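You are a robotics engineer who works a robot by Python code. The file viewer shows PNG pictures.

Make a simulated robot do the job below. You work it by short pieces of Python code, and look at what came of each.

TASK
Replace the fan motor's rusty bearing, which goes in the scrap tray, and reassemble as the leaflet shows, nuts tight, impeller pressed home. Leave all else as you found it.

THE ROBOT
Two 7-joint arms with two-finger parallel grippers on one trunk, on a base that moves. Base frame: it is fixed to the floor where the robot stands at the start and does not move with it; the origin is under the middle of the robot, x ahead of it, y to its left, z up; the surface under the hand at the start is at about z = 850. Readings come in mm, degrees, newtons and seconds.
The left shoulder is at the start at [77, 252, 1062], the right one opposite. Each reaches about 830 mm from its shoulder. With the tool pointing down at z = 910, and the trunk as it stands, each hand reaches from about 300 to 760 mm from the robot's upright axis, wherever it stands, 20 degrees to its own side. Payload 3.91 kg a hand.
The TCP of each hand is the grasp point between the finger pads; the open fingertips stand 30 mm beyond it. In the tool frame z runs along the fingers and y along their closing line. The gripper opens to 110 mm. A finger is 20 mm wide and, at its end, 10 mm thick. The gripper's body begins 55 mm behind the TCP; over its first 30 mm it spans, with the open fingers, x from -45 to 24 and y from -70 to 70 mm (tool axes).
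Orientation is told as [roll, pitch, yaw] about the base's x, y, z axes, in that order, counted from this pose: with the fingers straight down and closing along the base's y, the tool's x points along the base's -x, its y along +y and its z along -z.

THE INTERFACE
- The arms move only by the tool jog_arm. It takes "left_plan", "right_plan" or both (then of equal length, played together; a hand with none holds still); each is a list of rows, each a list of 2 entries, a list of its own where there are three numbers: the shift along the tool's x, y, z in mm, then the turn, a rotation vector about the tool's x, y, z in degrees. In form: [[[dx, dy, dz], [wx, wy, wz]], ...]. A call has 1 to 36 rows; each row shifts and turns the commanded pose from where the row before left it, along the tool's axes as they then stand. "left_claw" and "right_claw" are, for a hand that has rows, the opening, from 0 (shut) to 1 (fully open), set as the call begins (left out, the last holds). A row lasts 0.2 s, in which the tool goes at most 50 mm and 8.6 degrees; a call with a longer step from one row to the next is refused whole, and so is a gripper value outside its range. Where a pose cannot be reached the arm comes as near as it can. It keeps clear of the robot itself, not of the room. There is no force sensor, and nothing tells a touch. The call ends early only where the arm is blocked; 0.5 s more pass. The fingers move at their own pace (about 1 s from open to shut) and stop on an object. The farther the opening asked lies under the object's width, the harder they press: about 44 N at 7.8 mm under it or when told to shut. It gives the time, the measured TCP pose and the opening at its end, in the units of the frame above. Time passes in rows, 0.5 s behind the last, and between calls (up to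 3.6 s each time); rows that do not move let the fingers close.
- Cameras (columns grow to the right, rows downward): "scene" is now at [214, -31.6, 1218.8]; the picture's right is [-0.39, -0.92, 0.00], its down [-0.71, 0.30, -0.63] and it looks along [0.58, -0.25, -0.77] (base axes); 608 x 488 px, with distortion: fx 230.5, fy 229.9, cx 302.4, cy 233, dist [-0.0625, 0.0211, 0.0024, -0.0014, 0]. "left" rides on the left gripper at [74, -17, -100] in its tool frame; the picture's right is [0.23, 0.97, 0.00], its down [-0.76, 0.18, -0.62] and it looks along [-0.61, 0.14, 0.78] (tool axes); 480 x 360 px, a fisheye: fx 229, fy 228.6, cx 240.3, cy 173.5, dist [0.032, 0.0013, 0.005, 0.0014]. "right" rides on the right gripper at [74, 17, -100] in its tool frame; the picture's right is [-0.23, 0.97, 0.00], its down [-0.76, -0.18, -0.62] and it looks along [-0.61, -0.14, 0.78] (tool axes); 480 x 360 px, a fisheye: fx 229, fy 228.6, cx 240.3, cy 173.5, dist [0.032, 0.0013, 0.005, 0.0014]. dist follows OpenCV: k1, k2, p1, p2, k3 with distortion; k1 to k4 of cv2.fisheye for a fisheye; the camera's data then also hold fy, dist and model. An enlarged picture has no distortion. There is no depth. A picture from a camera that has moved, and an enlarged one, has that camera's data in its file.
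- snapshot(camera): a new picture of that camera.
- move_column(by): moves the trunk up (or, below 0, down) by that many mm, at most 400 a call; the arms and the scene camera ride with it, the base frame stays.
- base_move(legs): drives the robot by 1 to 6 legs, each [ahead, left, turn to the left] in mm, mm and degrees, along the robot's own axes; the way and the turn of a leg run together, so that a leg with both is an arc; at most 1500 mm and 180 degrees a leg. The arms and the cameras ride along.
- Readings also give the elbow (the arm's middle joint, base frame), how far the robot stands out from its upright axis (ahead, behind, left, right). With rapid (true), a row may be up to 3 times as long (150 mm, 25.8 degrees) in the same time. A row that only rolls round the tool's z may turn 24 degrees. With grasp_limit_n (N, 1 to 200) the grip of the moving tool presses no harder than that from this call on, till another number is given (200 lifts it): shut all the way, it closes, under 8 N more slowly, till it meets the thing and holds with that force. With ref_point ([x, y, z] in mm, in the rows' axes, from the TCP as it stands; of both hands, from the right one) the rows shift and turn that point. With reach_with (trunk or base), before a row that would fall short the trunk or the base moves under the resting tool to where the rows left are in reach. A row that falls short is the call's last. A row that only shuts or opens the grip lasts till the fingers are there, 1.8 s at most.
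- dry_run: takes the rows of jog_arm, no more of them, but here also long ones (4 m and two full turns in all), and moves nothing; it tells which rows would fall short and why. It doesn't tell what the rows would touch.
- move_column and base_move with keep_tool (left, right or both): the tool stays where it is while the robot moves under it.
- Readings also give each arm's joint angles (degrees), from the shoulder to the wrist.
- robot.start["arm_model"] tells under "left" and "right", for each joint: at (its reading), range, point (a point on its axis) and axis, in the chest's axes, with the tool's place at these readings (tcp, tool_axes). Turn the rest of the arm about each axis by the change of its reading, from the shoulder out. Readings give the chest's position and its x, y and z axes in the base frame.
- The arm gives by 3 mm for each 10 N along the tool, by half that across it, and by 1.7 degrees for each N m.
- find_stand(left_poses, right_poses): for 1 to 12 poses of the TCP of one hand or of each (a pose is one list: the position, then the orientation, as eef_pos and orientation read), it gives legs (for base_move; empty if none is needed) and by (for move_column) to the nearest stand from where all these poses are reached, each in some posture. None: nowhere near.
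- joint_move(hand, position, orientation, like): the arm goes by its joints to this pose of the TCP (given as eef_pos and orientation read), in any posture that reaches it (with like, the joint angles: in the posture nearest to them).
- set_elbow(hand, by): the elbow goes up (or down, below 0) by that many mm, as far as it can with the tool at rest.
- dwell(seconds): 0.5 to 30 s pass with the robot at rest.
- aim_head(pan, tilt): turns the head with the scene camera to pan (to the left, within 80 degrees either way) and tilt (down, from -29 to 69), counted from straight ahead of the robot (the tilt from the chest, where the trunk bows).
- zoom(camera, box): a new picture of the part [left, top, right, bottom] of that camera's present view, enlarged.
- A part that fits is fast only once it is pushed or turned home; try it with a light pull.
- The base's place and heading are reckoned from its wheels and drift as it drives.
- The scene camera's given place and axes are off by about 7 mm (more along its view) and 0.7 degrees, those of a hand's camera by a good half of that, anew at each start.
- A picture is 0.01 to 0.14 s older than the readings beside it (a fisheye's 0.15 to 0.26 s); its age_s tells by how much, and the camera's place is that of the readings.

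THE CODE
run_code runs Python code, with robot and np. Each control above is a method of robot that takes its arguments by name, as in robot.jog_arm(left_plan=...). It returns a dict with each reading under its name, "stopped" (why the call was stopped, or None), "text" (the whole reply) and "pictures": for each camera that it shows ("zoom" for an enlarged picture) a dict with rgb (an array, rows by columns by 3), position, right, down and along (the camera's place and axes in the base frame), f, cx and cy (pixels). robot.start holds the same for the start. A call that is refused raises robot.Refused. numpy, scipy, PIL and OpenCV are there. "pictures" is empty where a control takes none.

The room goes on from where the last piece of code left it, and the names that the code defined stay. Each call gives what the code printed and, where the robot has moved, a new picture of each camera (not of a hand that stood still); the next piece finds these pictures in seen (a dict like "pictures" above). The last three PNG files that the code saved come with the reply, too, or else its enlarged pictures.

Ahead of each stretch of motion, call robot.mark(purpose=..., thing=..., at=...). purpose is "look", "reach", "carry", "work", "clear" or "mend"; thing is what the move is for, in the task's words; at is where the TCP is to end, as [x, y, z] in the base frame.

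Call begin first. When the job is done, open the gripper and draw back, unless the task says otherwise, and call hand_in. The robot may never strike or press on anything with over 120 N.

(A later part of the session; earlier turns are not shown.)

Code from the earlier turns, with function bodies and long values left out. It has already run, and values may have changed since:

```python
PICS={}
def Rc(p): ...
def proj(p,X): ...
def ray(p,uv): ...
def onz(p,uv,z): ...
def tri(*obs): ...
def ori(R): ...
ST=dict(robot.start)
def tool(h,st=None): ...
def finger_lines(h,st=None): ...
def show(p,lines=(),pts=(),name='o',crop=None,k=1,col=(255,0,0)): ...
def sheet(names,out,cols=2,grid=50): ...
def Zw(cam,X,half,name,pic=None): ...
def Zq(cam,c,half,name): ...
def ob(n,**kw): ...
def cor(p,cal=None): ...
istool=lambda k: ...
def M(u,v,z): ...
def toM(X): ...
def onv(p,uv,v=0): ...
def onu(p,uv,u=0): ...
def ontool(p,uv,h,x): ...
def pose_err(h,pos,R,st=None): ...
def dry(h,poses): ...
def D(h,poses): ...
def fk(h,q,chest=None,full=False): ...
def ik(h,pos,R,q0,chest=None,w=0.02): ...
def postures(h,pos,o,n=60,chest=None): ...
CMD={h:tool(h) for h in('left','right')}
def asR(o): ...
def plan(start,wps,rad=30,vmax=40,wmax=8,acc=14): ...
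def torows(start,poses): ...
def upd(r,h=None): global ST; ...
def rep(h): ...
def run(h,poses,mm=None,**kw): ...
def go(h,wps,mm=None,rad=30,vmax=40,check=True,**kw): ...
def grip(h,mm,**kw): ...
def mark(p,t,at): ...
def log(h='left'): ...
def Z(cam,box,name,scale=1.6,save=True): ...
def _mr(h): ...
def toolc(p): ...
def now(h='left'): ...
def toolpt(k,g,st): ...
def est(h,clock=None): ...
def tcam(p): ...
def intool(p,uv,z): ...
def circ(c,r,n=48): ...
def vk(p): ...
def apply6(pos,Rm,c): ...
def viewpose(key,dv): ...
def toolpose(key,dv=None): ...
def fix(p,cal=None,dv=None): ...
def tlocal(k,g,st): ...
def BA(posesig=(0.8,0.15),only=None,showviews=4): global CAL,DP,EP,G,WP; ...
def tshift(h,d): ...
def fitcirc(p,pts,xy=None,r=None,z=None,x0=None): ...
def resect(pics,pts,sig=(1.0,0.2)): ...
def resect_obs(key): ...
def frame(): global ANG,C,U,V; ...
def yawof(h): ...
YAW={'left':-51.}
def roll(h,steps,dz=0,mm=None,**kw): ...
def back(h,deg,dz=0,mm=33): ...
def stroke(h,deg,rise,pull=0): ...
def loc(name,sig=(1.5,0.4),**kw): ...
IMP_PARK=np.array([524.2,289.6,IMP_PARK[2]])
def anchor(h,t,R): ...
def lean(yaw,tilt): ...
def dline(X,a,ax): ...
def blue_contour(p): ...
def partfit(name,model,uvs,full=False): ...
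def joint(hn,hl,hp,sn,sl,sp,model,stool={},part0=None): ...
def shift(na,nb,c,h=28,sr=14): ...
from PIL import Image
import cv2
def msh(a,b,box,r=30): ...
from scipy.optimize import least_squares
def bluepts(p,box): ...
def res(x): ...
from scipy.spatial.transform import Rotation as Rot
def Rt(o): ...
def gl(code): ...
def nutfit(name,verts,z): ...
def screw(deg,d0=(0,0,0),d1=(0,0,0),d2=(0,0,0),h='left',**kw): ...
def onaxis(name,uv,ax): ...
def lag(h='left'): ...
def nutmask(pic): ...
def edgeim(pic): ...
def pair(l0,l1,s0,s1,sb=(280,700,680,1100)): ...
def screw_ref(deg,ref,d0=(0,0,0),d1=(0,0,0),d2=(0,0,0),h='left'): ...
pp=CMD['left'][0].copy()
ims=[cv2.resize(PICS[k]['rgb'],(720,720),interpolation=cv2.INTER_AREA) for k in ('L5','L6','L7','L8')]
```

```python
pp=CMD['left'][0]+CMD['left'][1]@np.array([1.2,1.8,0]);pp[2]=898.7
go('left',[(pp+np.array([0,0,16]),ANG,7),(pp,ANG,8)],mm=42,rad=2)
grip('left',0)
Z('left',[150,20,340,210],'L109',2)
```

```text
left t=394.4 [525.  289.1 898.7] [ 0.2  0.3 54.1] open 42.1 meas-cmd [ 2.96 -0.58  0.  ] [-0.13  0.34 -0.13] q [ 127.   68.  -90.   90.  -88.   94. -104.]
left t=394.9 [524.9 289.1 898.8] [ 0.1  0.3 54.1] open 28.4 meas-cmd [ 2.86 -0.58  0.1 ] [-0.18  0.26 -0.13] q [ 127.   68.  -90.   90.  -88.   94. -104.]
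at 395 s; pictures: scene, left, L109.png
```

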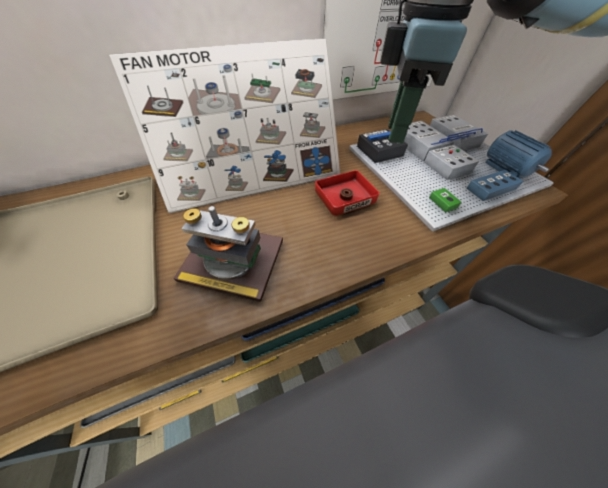

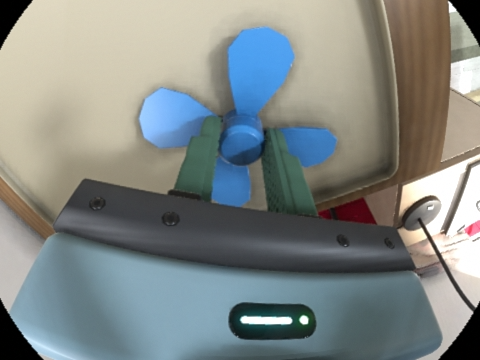

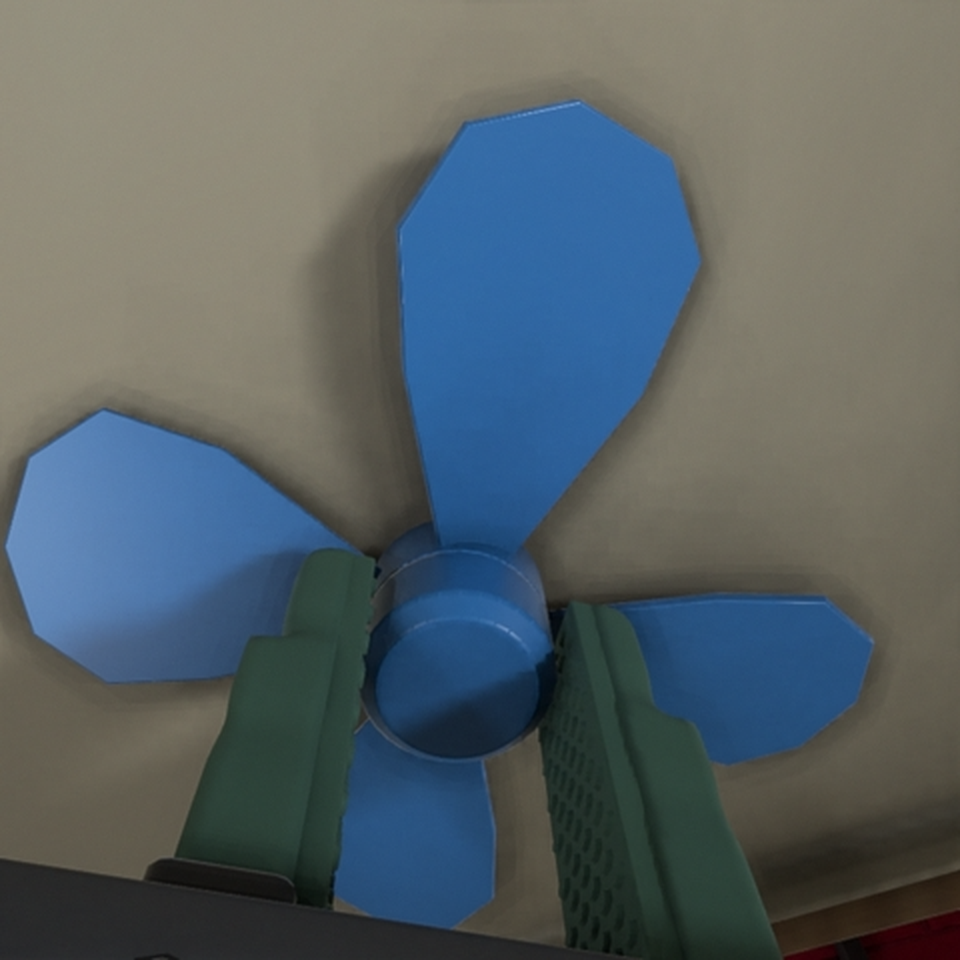

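```python
v5=np.array([(421,192),(325,211),(498,240),(522,326),(270,298),(22,445),(664,644),(624,606),(318,682)])/0.75
v9=np.array([(579,101),(466,123),(673,158),(701,262),(399,229),(104,409),(874,641),(828,597),(458,687)],float)
zz=[37,37,37,37,37,37,37,37,16]
X5=np.array([intool(PICS['L5'],uv,z_) for uv,z_ in zip(v5,zz)])
print(X5)
def f9(x):
    Rz=Rot.from_rotvec([0,0,np.radians(x[3])]).as_matrix();r_=[]
    for Xp,uv in zip(X5,v9):
        Y=Rz@Xp+x[:3];r_+=list((intool(PICS['L109'],uv,Y[2])-Y)[:2])
    return np.array(r_)
s9=least_squares(f9,[0,0,0,0]);print(s9.x,np.abs(s9.fun).max())
t5,R5=loc('L5',labNR=(603/.75,236/.75),labFR=(560/.75,223/.75),stBRt=(241/.75,252/.75),bBR=(128/.75,56/.75,3))
t6,R6=loc('L6',labNR=(595/.75,234/.75),labFR=(551/.75,222/.75),stBRt=(245/.75,248/.75),bBR=(137/.75,60/.75,3))
print('hub now',intool(PICS['L109'],(458,687),16+s9.x[2]))
```

```text
[[ 68.7   -1.43  37.  ]
 [ 63.45 -14.2   37.  ]
 [ 65.84  11.35  37.  ]
 [ 56.21  19.11  37.  ]
 [ 51.01 -19.81  37.  ]
 [ 20.33 -56.52  37.  ]
 [ 10.03  68.69  37.  ]
 [ 15.89  56.96  37.  ]
 [ -1.44  -0.02  16.  ]]
[ 0.42  0.05 -0.29 -0.35] 0.37170083199087856
tool [ 473.13 -175.74 1018.36] [-0.08 -0.03 54.35] motor frame [  -2.36   -0.1  1018.36] fit 0.7 tool-cmd [ -48.91 -465.42  119.66]
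tool [ 473.07 -175.93 1028.21] [-0.14 -0.05 54.46] motor frame [  -2.55   -0.04 1028.21] fit 0.8 tool-cmd [ -48.97 -465.61  129.51]
hub now [-0.72 -0.26 15.71]
at 395 s; pictures: none, as the robot has not moved
```

```python
pp=CMD['left'][0].copy()
tg=M(-1.3,0,1039)+np.array([0.3,-1.2,0])
mark("carry","impeller",list(M(-1.3,0,1019)))
go('left',[(pp+np.array([0,0,70]),ANG,25),(np.array([495,20,1060.]),ANG),(np.array([tg[0],tg[1],1060.]),ANG),(tg,ANG,10)],rad=22)
Z('left',[150,20,340,210],'L110',2)
Z('scene',[150,120,300,305],'S110',2)
Z('scene',[185,180,250,245],'S110b',2)
```

```text
left t=399.1 [ 475.1 -175.5 1040.3] [ 0.1  0.3 54.1] open 28.4 meas-cmd [0.96 0.64 1.3 ] [-0.18  0.26 -0.13] q [143.  11. -87.  88. -70.  97. -48.]
at 399 s; pictures: scene, left, L110.png, S110.png, S110b.png
```

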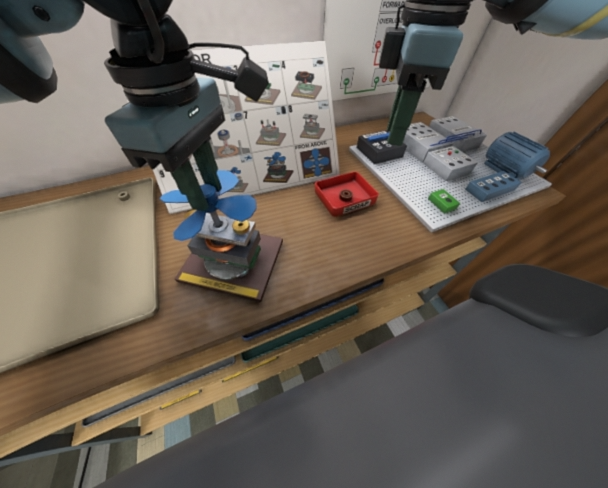

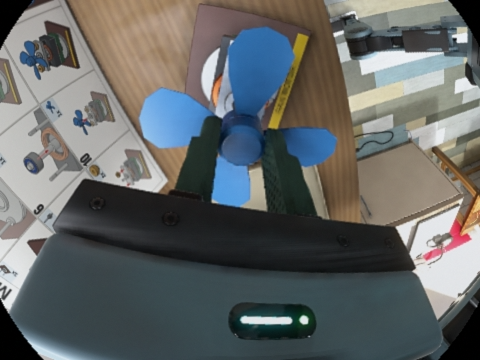

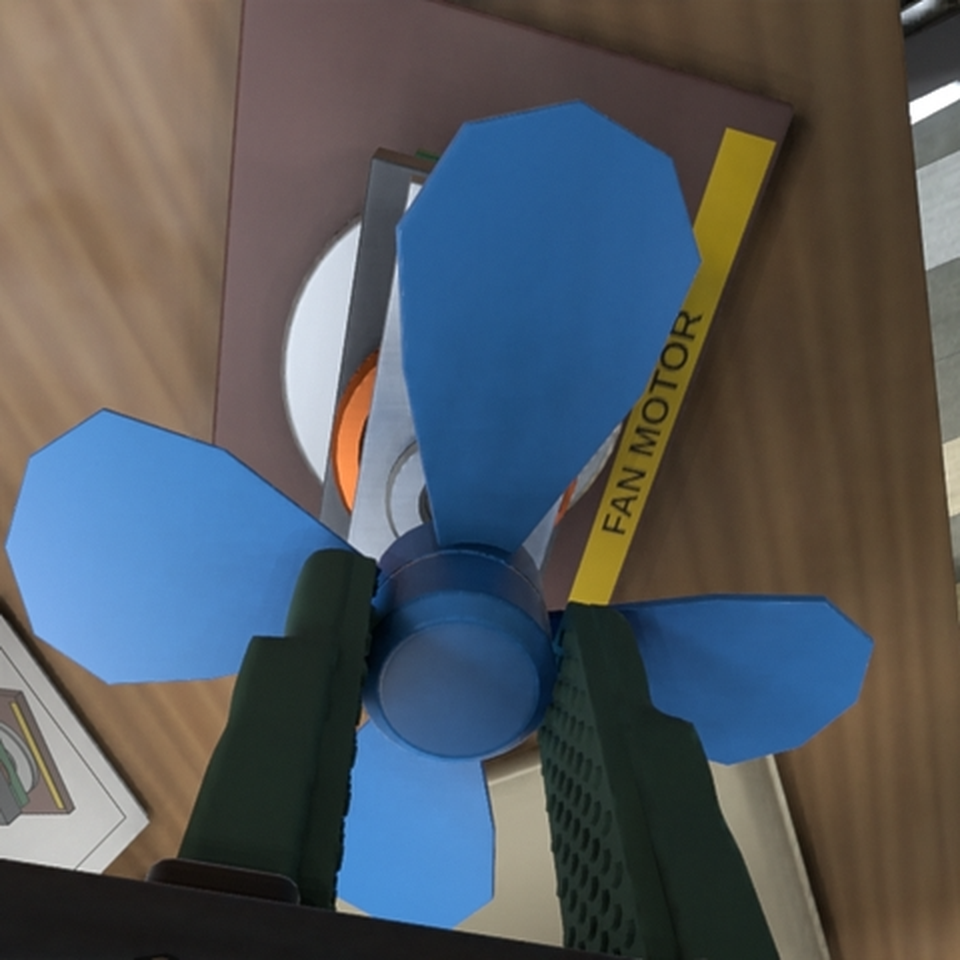

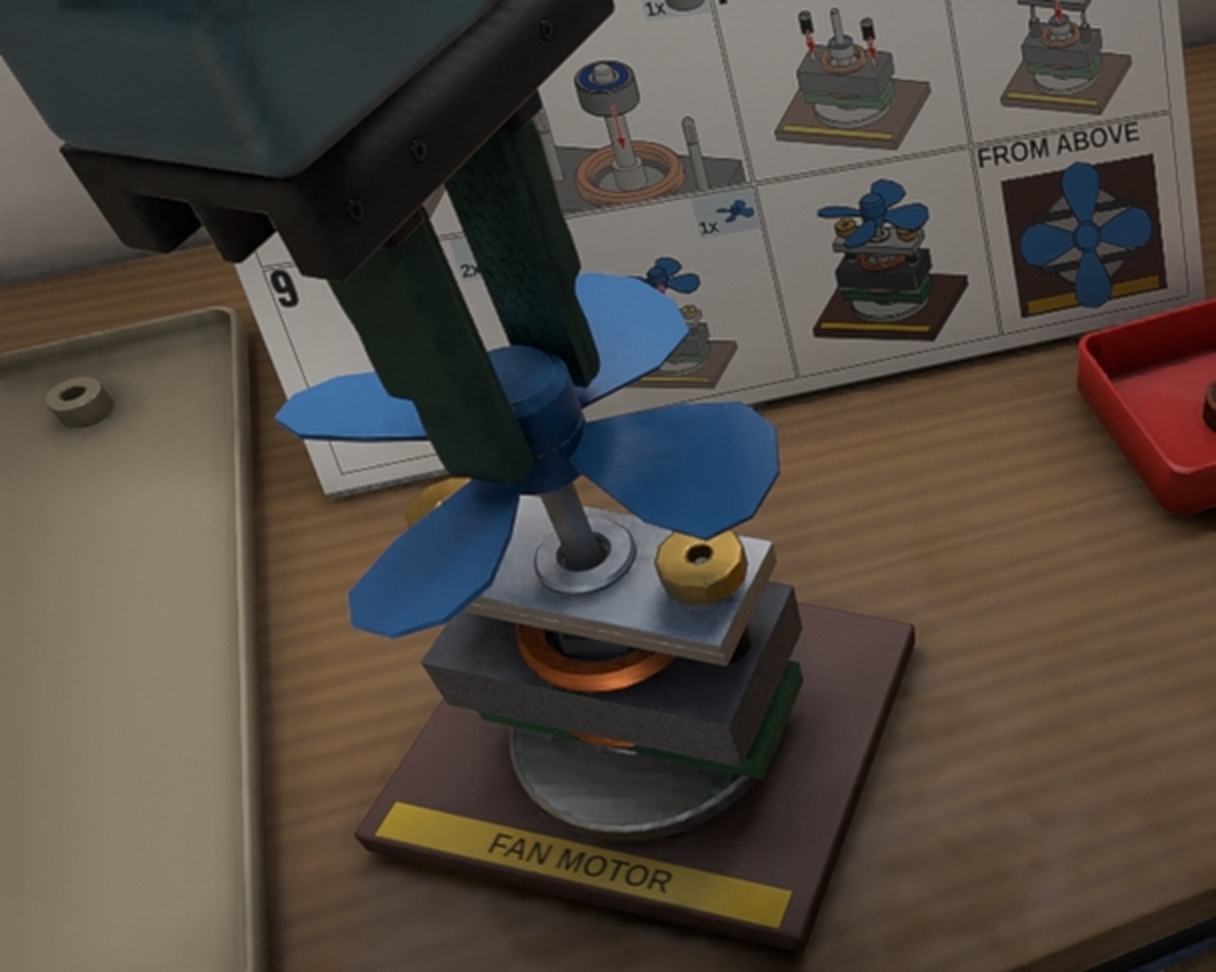

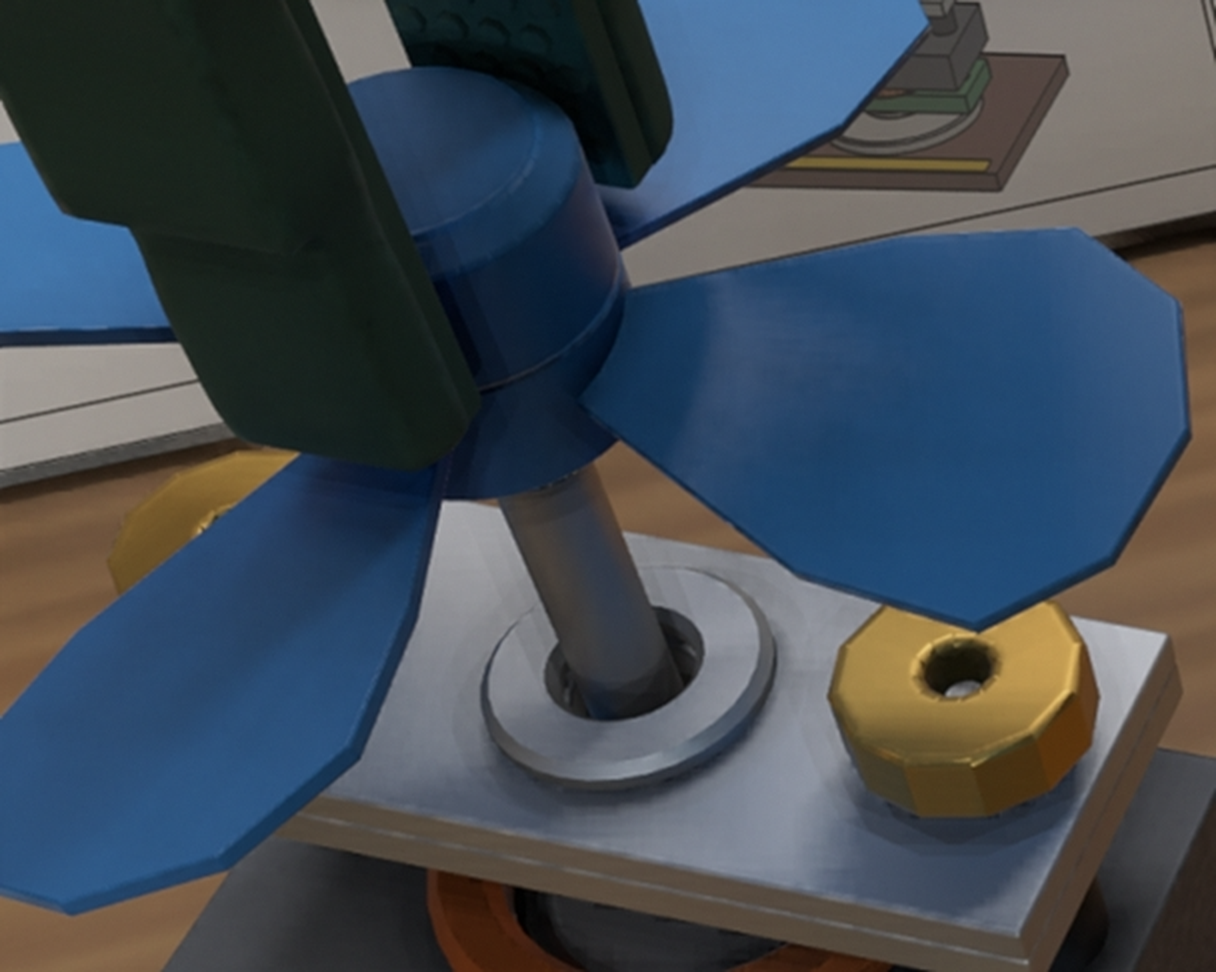

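```python
t,R=loc('L110',labNR=(775,141),labFR=(726,128),stBRt=(373,158),labFL=(570,601,3),labNL=(607,606,3))
loc('S110',labNL=(374,835),labFL=(395,801),labNR=(780,926),labFR=(792,891),stFLt=(422,664),stFRt=(730,728),stBRt=(792,587),nutR=(701,554,2))
loc('S3',labNL=(177,607),labFL=(202,567),labNR=(681,724),labFR=(696,678),stFRt=(619,476),stBRt=(697,299))
def T(*o):
    r_=tri(*o);return r_[0] if isinstance(r_,tuple) else r_
A=[T((fix(PICS['L5']),np.array(u)/0.75),(fix(PICS['S3']),s_)) for u,s_ in [((270,298),(654,141)),((325,211),(696,172)),((421,192),(700,224)),((522,326),(612,306))]]
B=[T((fix(PICS['L110']),u),(fix(PICS['S110']),s_)) for u,s_ in [((397,229),(742,403)),((464,123),(776,426)),((579,100),(779,472)),((701,261),(705,538))]]
for a_,b_ in zip(A,B): print(toM(a_),toM(b_),toM(b_)-toM(a_))
print(toM(t)-toM(t5))
```

```text
tool [ 472.56 -176.89 1048.12] [-0.47 -1.02 53.66] motor frame [  -3.63    0.11 1048.12] fit 8.6 tool-cmd [-1.57 -0.75  9.12]
scene fit [-1.52 -0.12 -0.58 -0.04  0.2  -0.07] 1.1182461908291164
scene fit [-1.16 -0.52  0.02 -0.06  0.14 -0.08] 1.1988529562031545
[-54.09  19.7  988.2 ] [ -53.52   20.07 1008.86] [ 0.56  0.37 20.66]
[-65.84  14.35 986.26] [ -65.91   13.96 1008.71] [-0.07 -0.39 22.45]
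[-70.92   1.72 983.53] [ -71.09    0.69 1005.5 ] [-0.17 -1.04 21.96]
[-57.92 -20.27 977.14] [ -57.95  -21.61 1000.22] [-0.03 -1.34 23.09]
[-1.26  0.21 29.75]
at 399 s; pictures: none, as the robot has not moved
```

```python
t,R=loc('L110',labNR=(775,141),labFR=(726,128),stBRt=(373,158),plBRt=(411,182,3))
B=[T((fix(PICS['L110']),u),(fix(PICS['S110']),s_)) for u,s_ in [((397,229),(742,403)),((464,123),(776,426)),((579,100),(779,472)),((701,261),(705,538))]]
for a_,b_ in zip(A,B): print(toM(a_),toM(b_),toM(b_)-toM(a_))
print(toM(t)-toM(t5))
Z('left',[150,0,330,150],'L110c',2)
t,R=(None,None)
```

```text
tool [ 474.99 -174.44 1038.14] [ 0.27  0.21 54.04] motor frame [  -0.22    0.64 1038.14] fit 1.4 tool-cmd [ 0.85  1.7  -0.86]
[-54.09  19.7  988.2 ] [ -52.53   20.57 1008.22] [ 1.56  0.87 20.02]
[-65.84  14.35 986.26] [ -64.36   15.   1007.36] [ 1.48  0.65 21.1 ]
[-70.92   1.72 983.53] [ -69.33    2.27 1003.48] [ 1.59  0.54 19.95]
[-57.92 -20.27 977.14] [-56.42 -19.62 997.71] [ 1.5   0.64 20.57]
[ 2.14  0.74 19.78]
at 399 s; pictures: L110c.png
```

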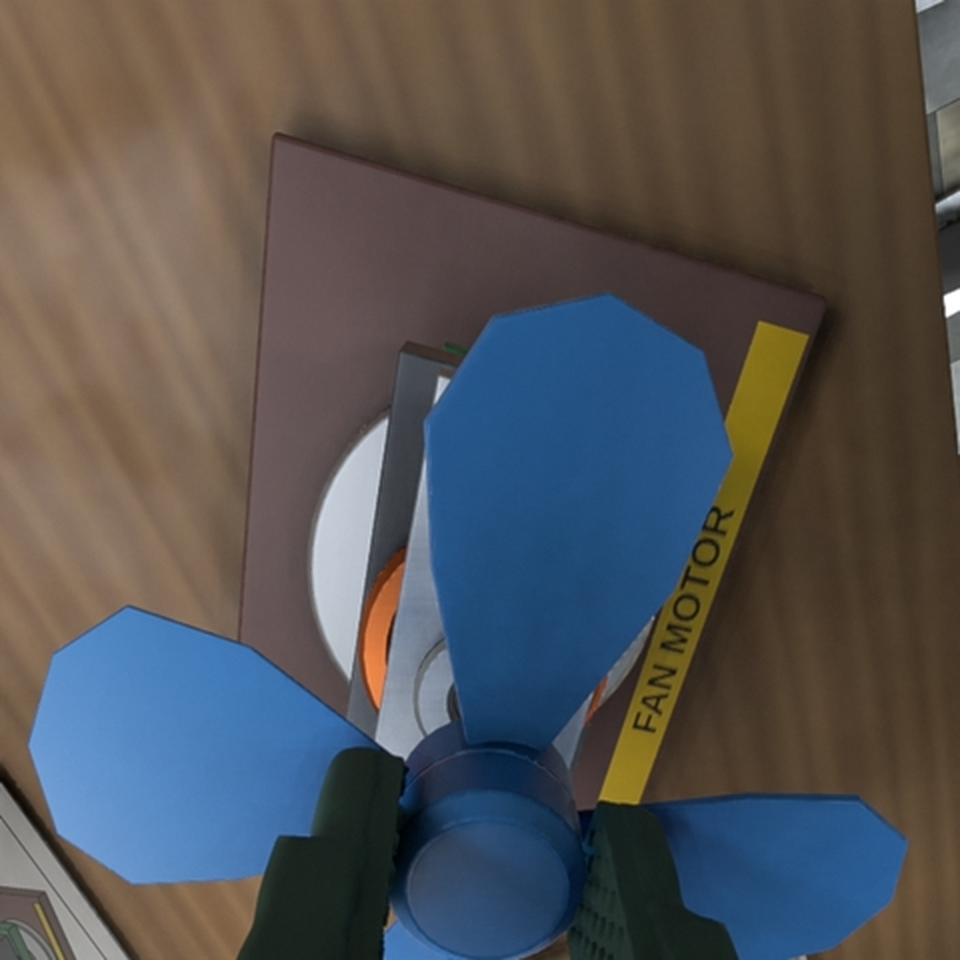

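```python
d=M(-1.3,-0.45,0)-M(0,0,0)
pp=CMD['left'][0]+d
go('left',[(np.array([pp[0],pp[1],1036.5]),ANG,2.5),(np.array([pp[0],pp[1],1026.5]),ANG,2.5)],rad=0.5)
Z('left',[150,0,330,150],'L111',2)
Z('scene',[150,120,300,305],'S111',2)
```

```text
left t=400.6 [ 473.2 -177.3 1027.1] [ 0.2  0.3 54.1] open 28.4 meas-cmd [ 0.19 -0.37  0.6 ] [-0.13  0.34 -0.13] q [142.  12. -88.  89. -70.  96. -47.]
at 401 s; pictures: scene, left, L111.png, S111.png
```

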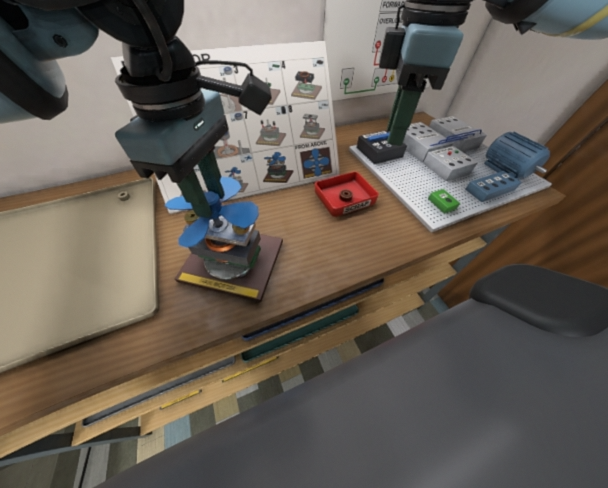

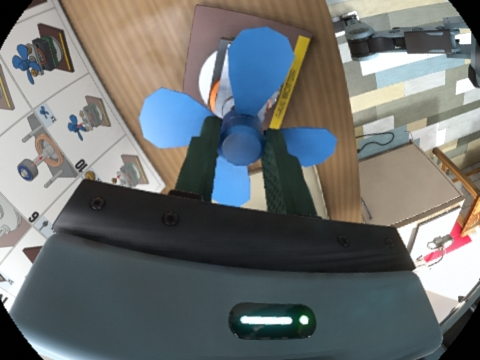

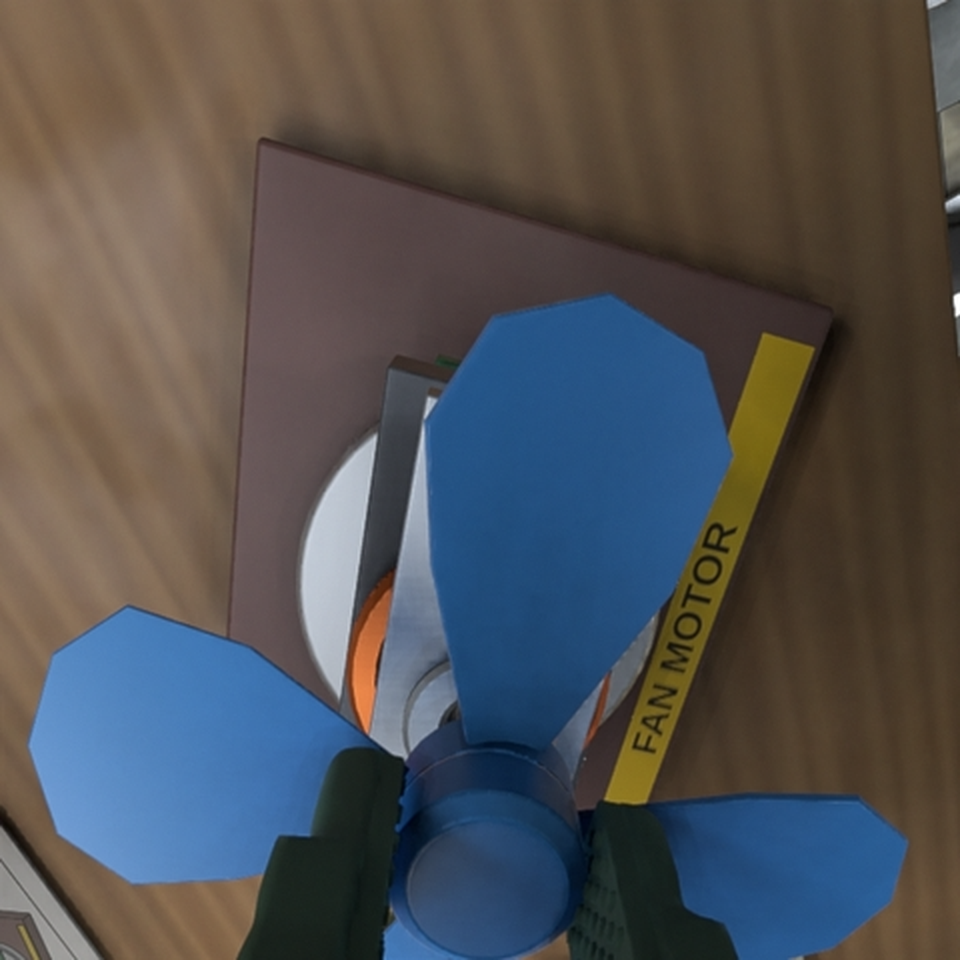

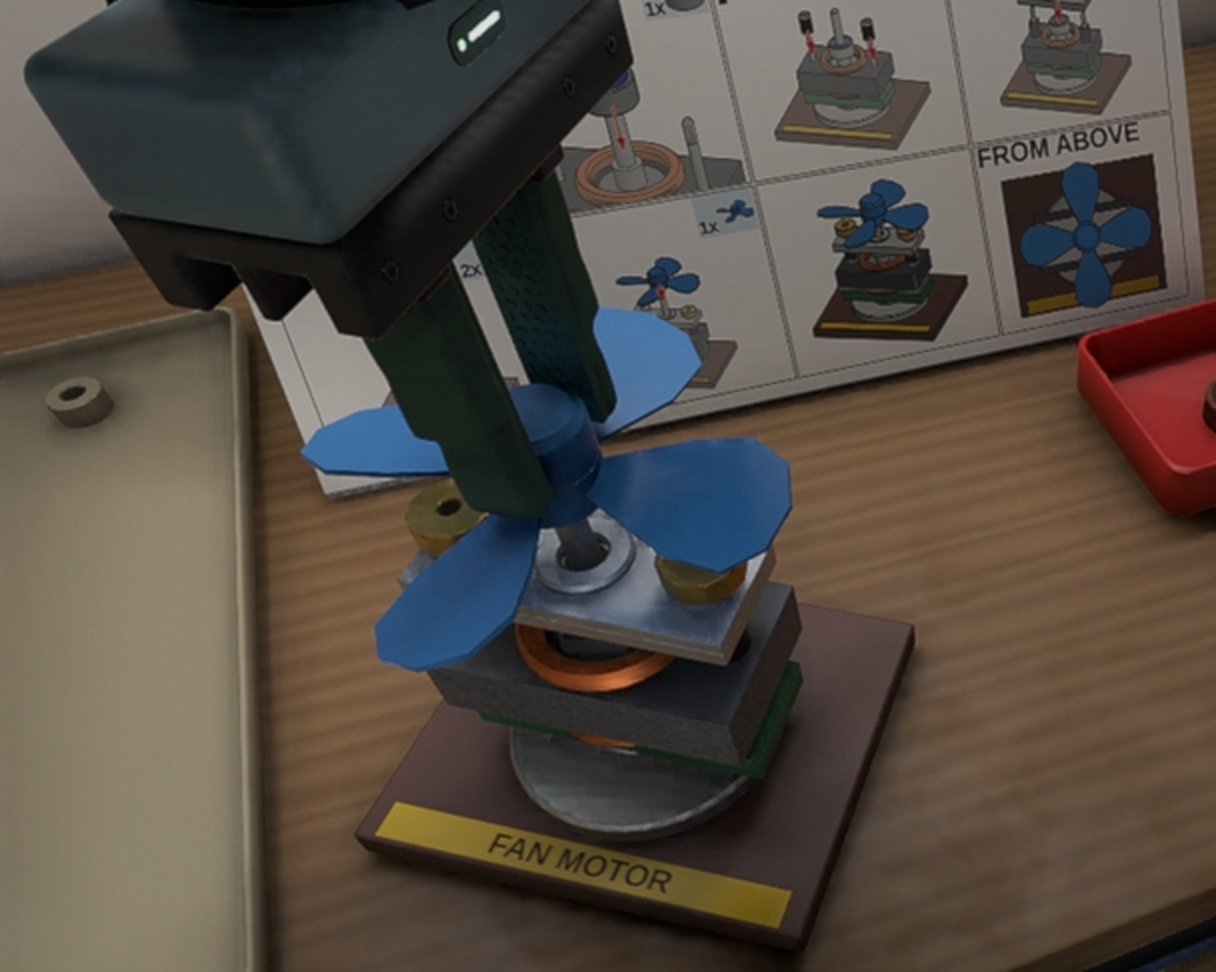

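```python
pp=CMD['left'][0].copy()
mark("work","impeller",[pp[0],pp[1],1019])
go('left',[(np.array([pp[0],pp[1],1009.5]),ANG,2.5)])
Z('left',[150,0,330,150],'L112',2)
Z('scene',[150,120,300,305],'S112',2)
```

```text
left t=402.2 [ 472.8 -176.1 1019. ] [-0.1 -0.3 54.1] open 28.4 meas-cmd [-0.21  0.83  9.5 ] [ 0.18 -0.26 -0.13] q [142.  12. -89.  90. -71.  95. -46.]
at 402 s; pictures: scene, left, L112.png, S112.png
```

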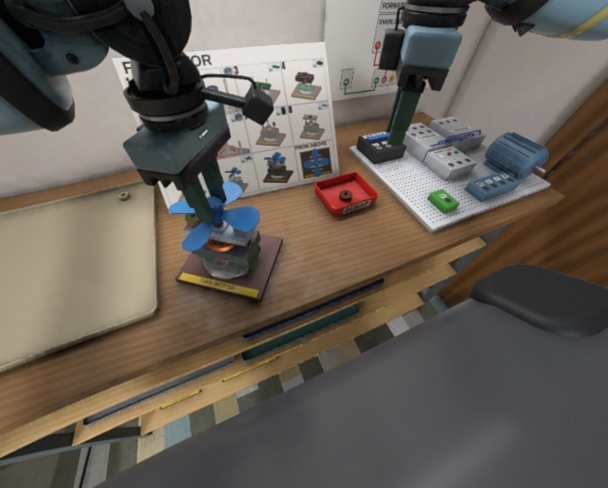

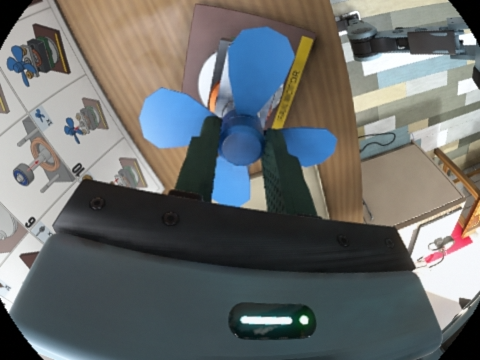

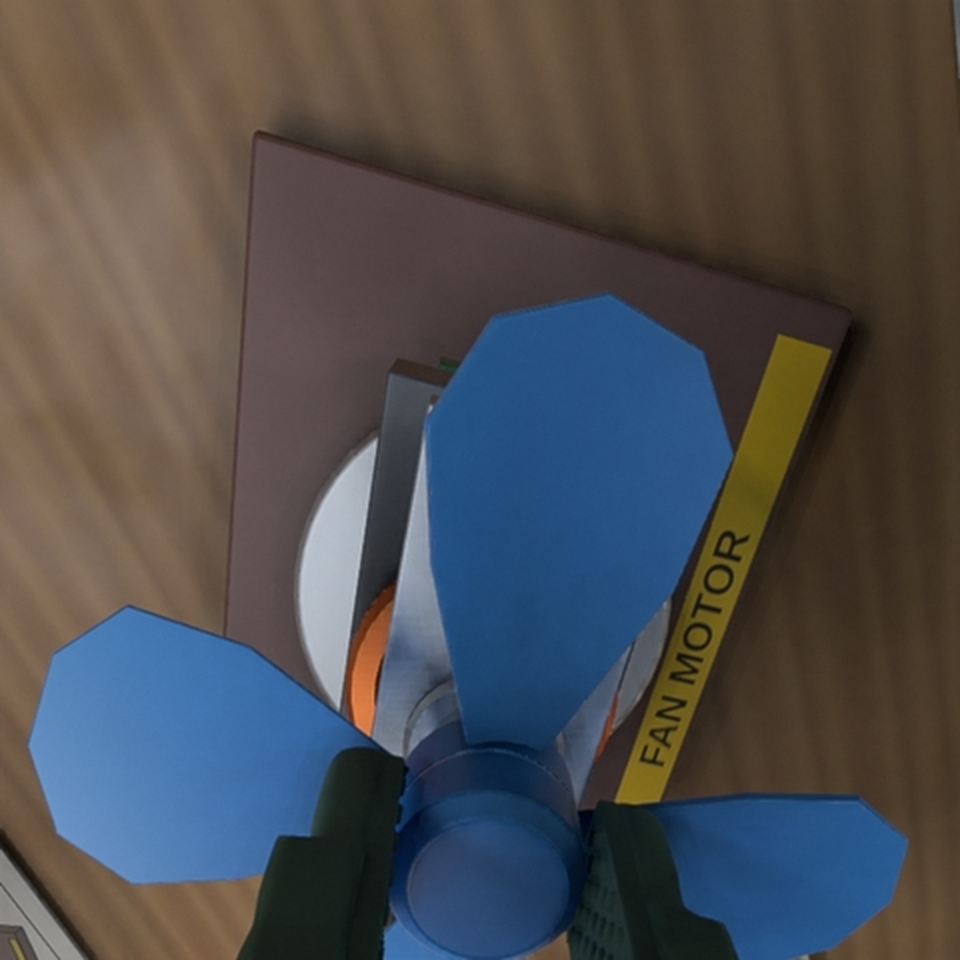

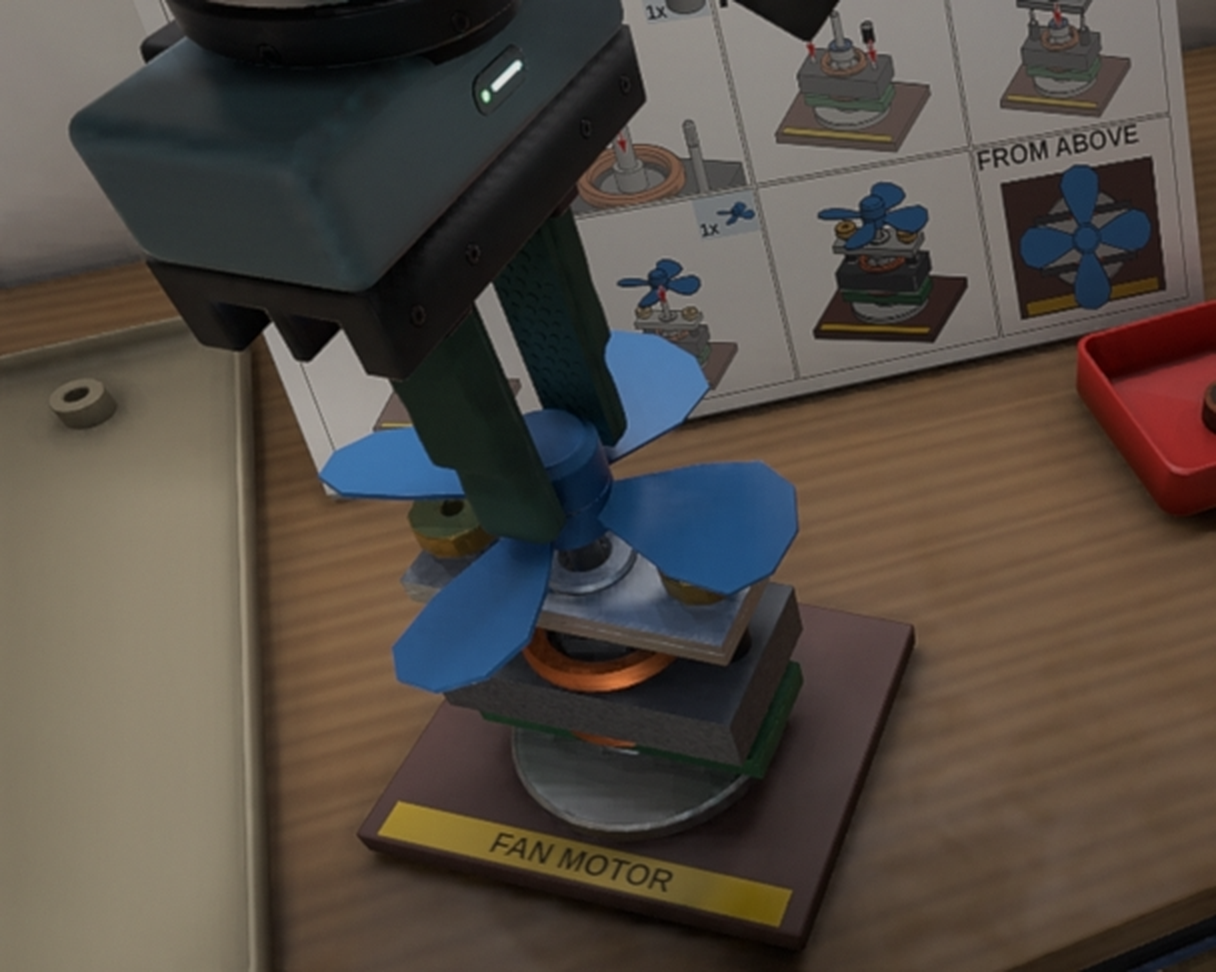

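```python
t,R=loc('L112',labNR=(831,350),labFR=(779,334),stBRt=(389,373),bBR=(254,136,3))
loc('S112',labNL=(377,836),labFL=(398,801),labNR=(781,926),labFR=(793,891),stFRt=(731,729),stBRt=(793,587))
B=[T((fix(PICS['L112']),u),(fix(PICS['S112']),s_)) for u,s_ in [((425,423),(760,462)),((493,316),(795,487)),((609,293),(799,529)),((733,454),(728,596))]]
for a_,b_ in zip(A,B): print(toM(a_),toM(b_),toM(b_)-toM(a_))
print(toM(t)-toM(t5))
# head camera only: original vertices re-projected
cc=fix(PICS['S112'])
for a_ in A: print(np.round(proj(cc,a_),1))
```

```text
tool [ 471.89 -176.02 1018.49] [-0.33 -0.37 54.05] motor frame [  -3.31   -0.95 1018.49] fit 1.0 tool-cmd [-1.12  0.92  8.99]
scene fit [-1.17 -0.3   0.24 -0.07  0.12  0.02] 1.2010770891574793
[-54.09  19.7  988.2 ] [-55.12  19.2  988.35] [-1.04 -0.5   0.14]
[-65.84  14.35 986.26] [-67.14  13.72 986.47] [-1.31 -0.62  0.22]
[-70.92   1.72 983.53] [-72.23   1.2  983.5 ] [-1.31 -0.52 -0.04]
[-57.92 -20.27 977.14] [-59.17 -20.88 976.73] [-1.25 -0.62 -0.41]
[-0.94 -0.85  0.13]
[758.4 460.5]
[792.  485.2]
[795.1 526.8]
[725.3 592.5]
at 402 s; pictures: none, as the robot has not moved
```

```python
pp=CMD['left'][0].copy()+(M(0.4,0.2,0)-M(0,0,0))
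go('left',[(np.array([pp[0],pp[1],1018.]),ANG,4),(np.array([pp[0],pp[1],1021.8]),ANG,1.5)],rad=0.2)
Z('left',[150,0,330,150],'L113',2)
Z('scene',[150,120,300,305],'S113',2)
a=PICS['S112']['rgb'];b=PICS['S113']['rgb']
print('blade R',msh(a,b,(700,440,830,610),12),'blade F',msh(a,b,(380,620,500,710),12),'stator',msh(a,b,(690,640,820,790),12),'label',msh(a,b,(350,780,480,870),12),'hand',msh(a,b,(440,30,560,130),20))
```

```text
left t=403.5 [ 474.1 -178.  1019.4] [ 0.2  0.1 54. ] open 28.4 meas-cmd [ 0.69 -1.28 -2.4 ] [ 0.04  0.22 -0.23] q [142.  12. -89.  90. -70.  95. -47.]
blade R (-1, -1, 0.86) blade F (-3, -1, 0.87) stator (0, 2, 0.94) label (-1, 2, 0.99) hand (-4, -7, 0.98)
at 404 s; pictures: scene, L113.png, S113.png
```

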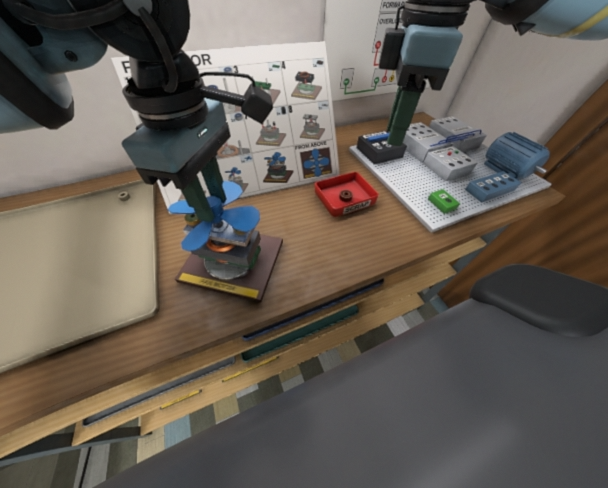

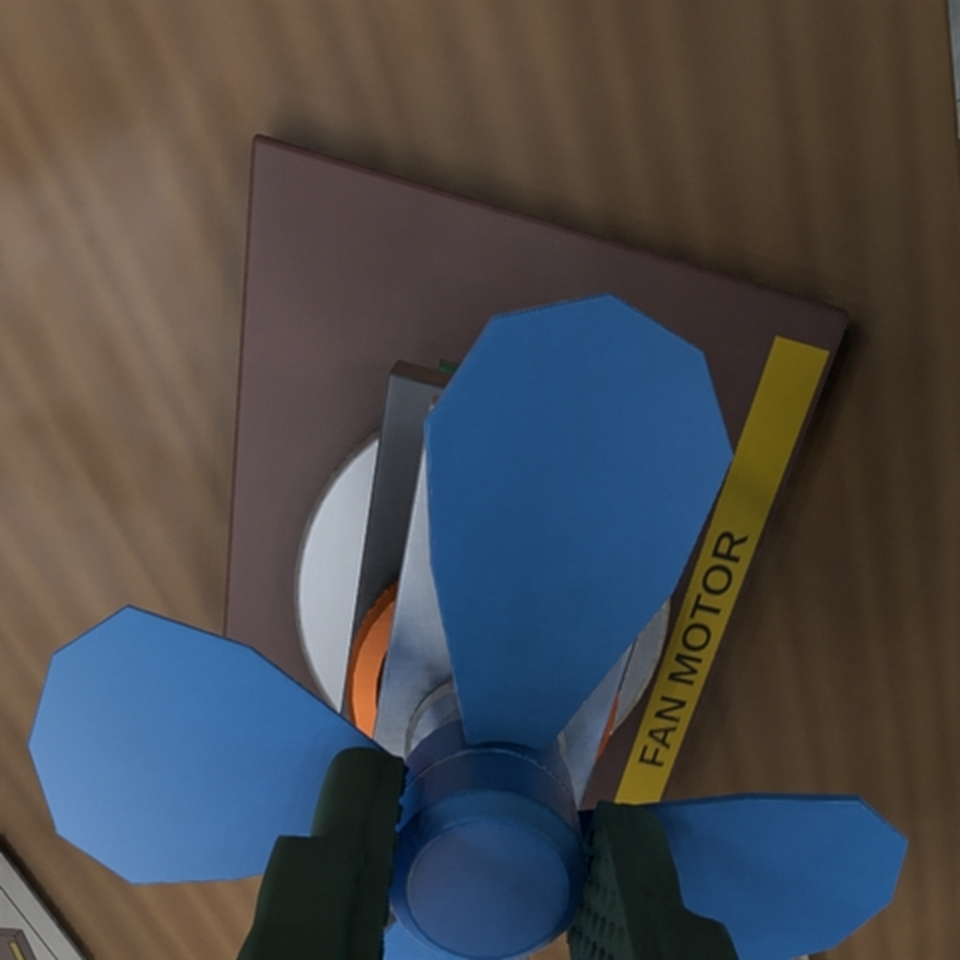

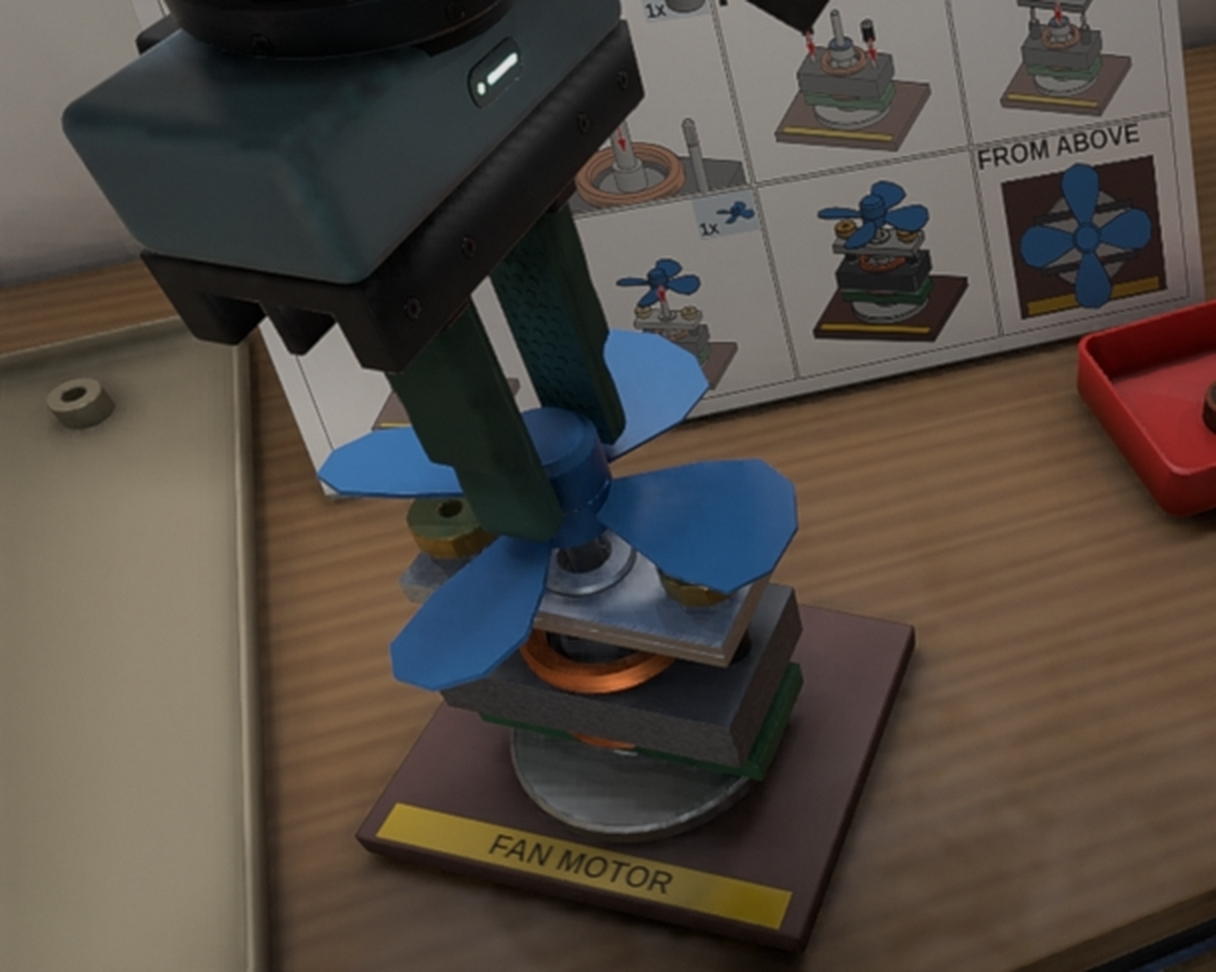

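```python
pp=CMD['left'][0].copy()
run('left',[(np.array([pp[0],pp[1],z_]),asR(ANG)) for z_ in (1018,1014.5,1011.5,1011,1011,1014,1017.5)])
mark("clear","impeller",[500,60,1090])
grip('left',46)
go('left',[(np.array([pp[0],pp[1],1075.]),ANG,20),(np.array([490,90,1090.]),ANG)],rad=22)
Z('scene',[150,120,300,305],'S114',2)
Z('scene',[165,180,275,290],'S114b',2)
Z('scene',[300,160,390,232],'S114c',2)
```

```text
left t=405.2 [ 473.9 -177.7 1019.1] [ 0.   0.1 54. ] open 28.4 meas-cmd [ 0.49 -0.98  1.6 ] [-0.08  0.06 -0.23] q [142.  12. -89.  90. -71.  95. -47.]
left t=406.0 [ 473.9 -177.2 1018.3] [-0.1  0.  54.1] open 46.3 meas-cmd [ 0.49 -0.48  0.8 ] [-0.06 -0.08 -0.13] q [142.  12. -89.  90. -71.  95. -47.]
left t=408.9 [ 492.1   88.4 1090.6] [-0.2  0.  54.1] open 46.3 meas-cmd [ 2.1 -1.6  0.6] [-0.12 -0.16 -0.13] q [147.  47. -85.  97. -70. 110. -72.]
at 409 s; pictures: scene, left, S114.png, S114b.png, S114c.png
```

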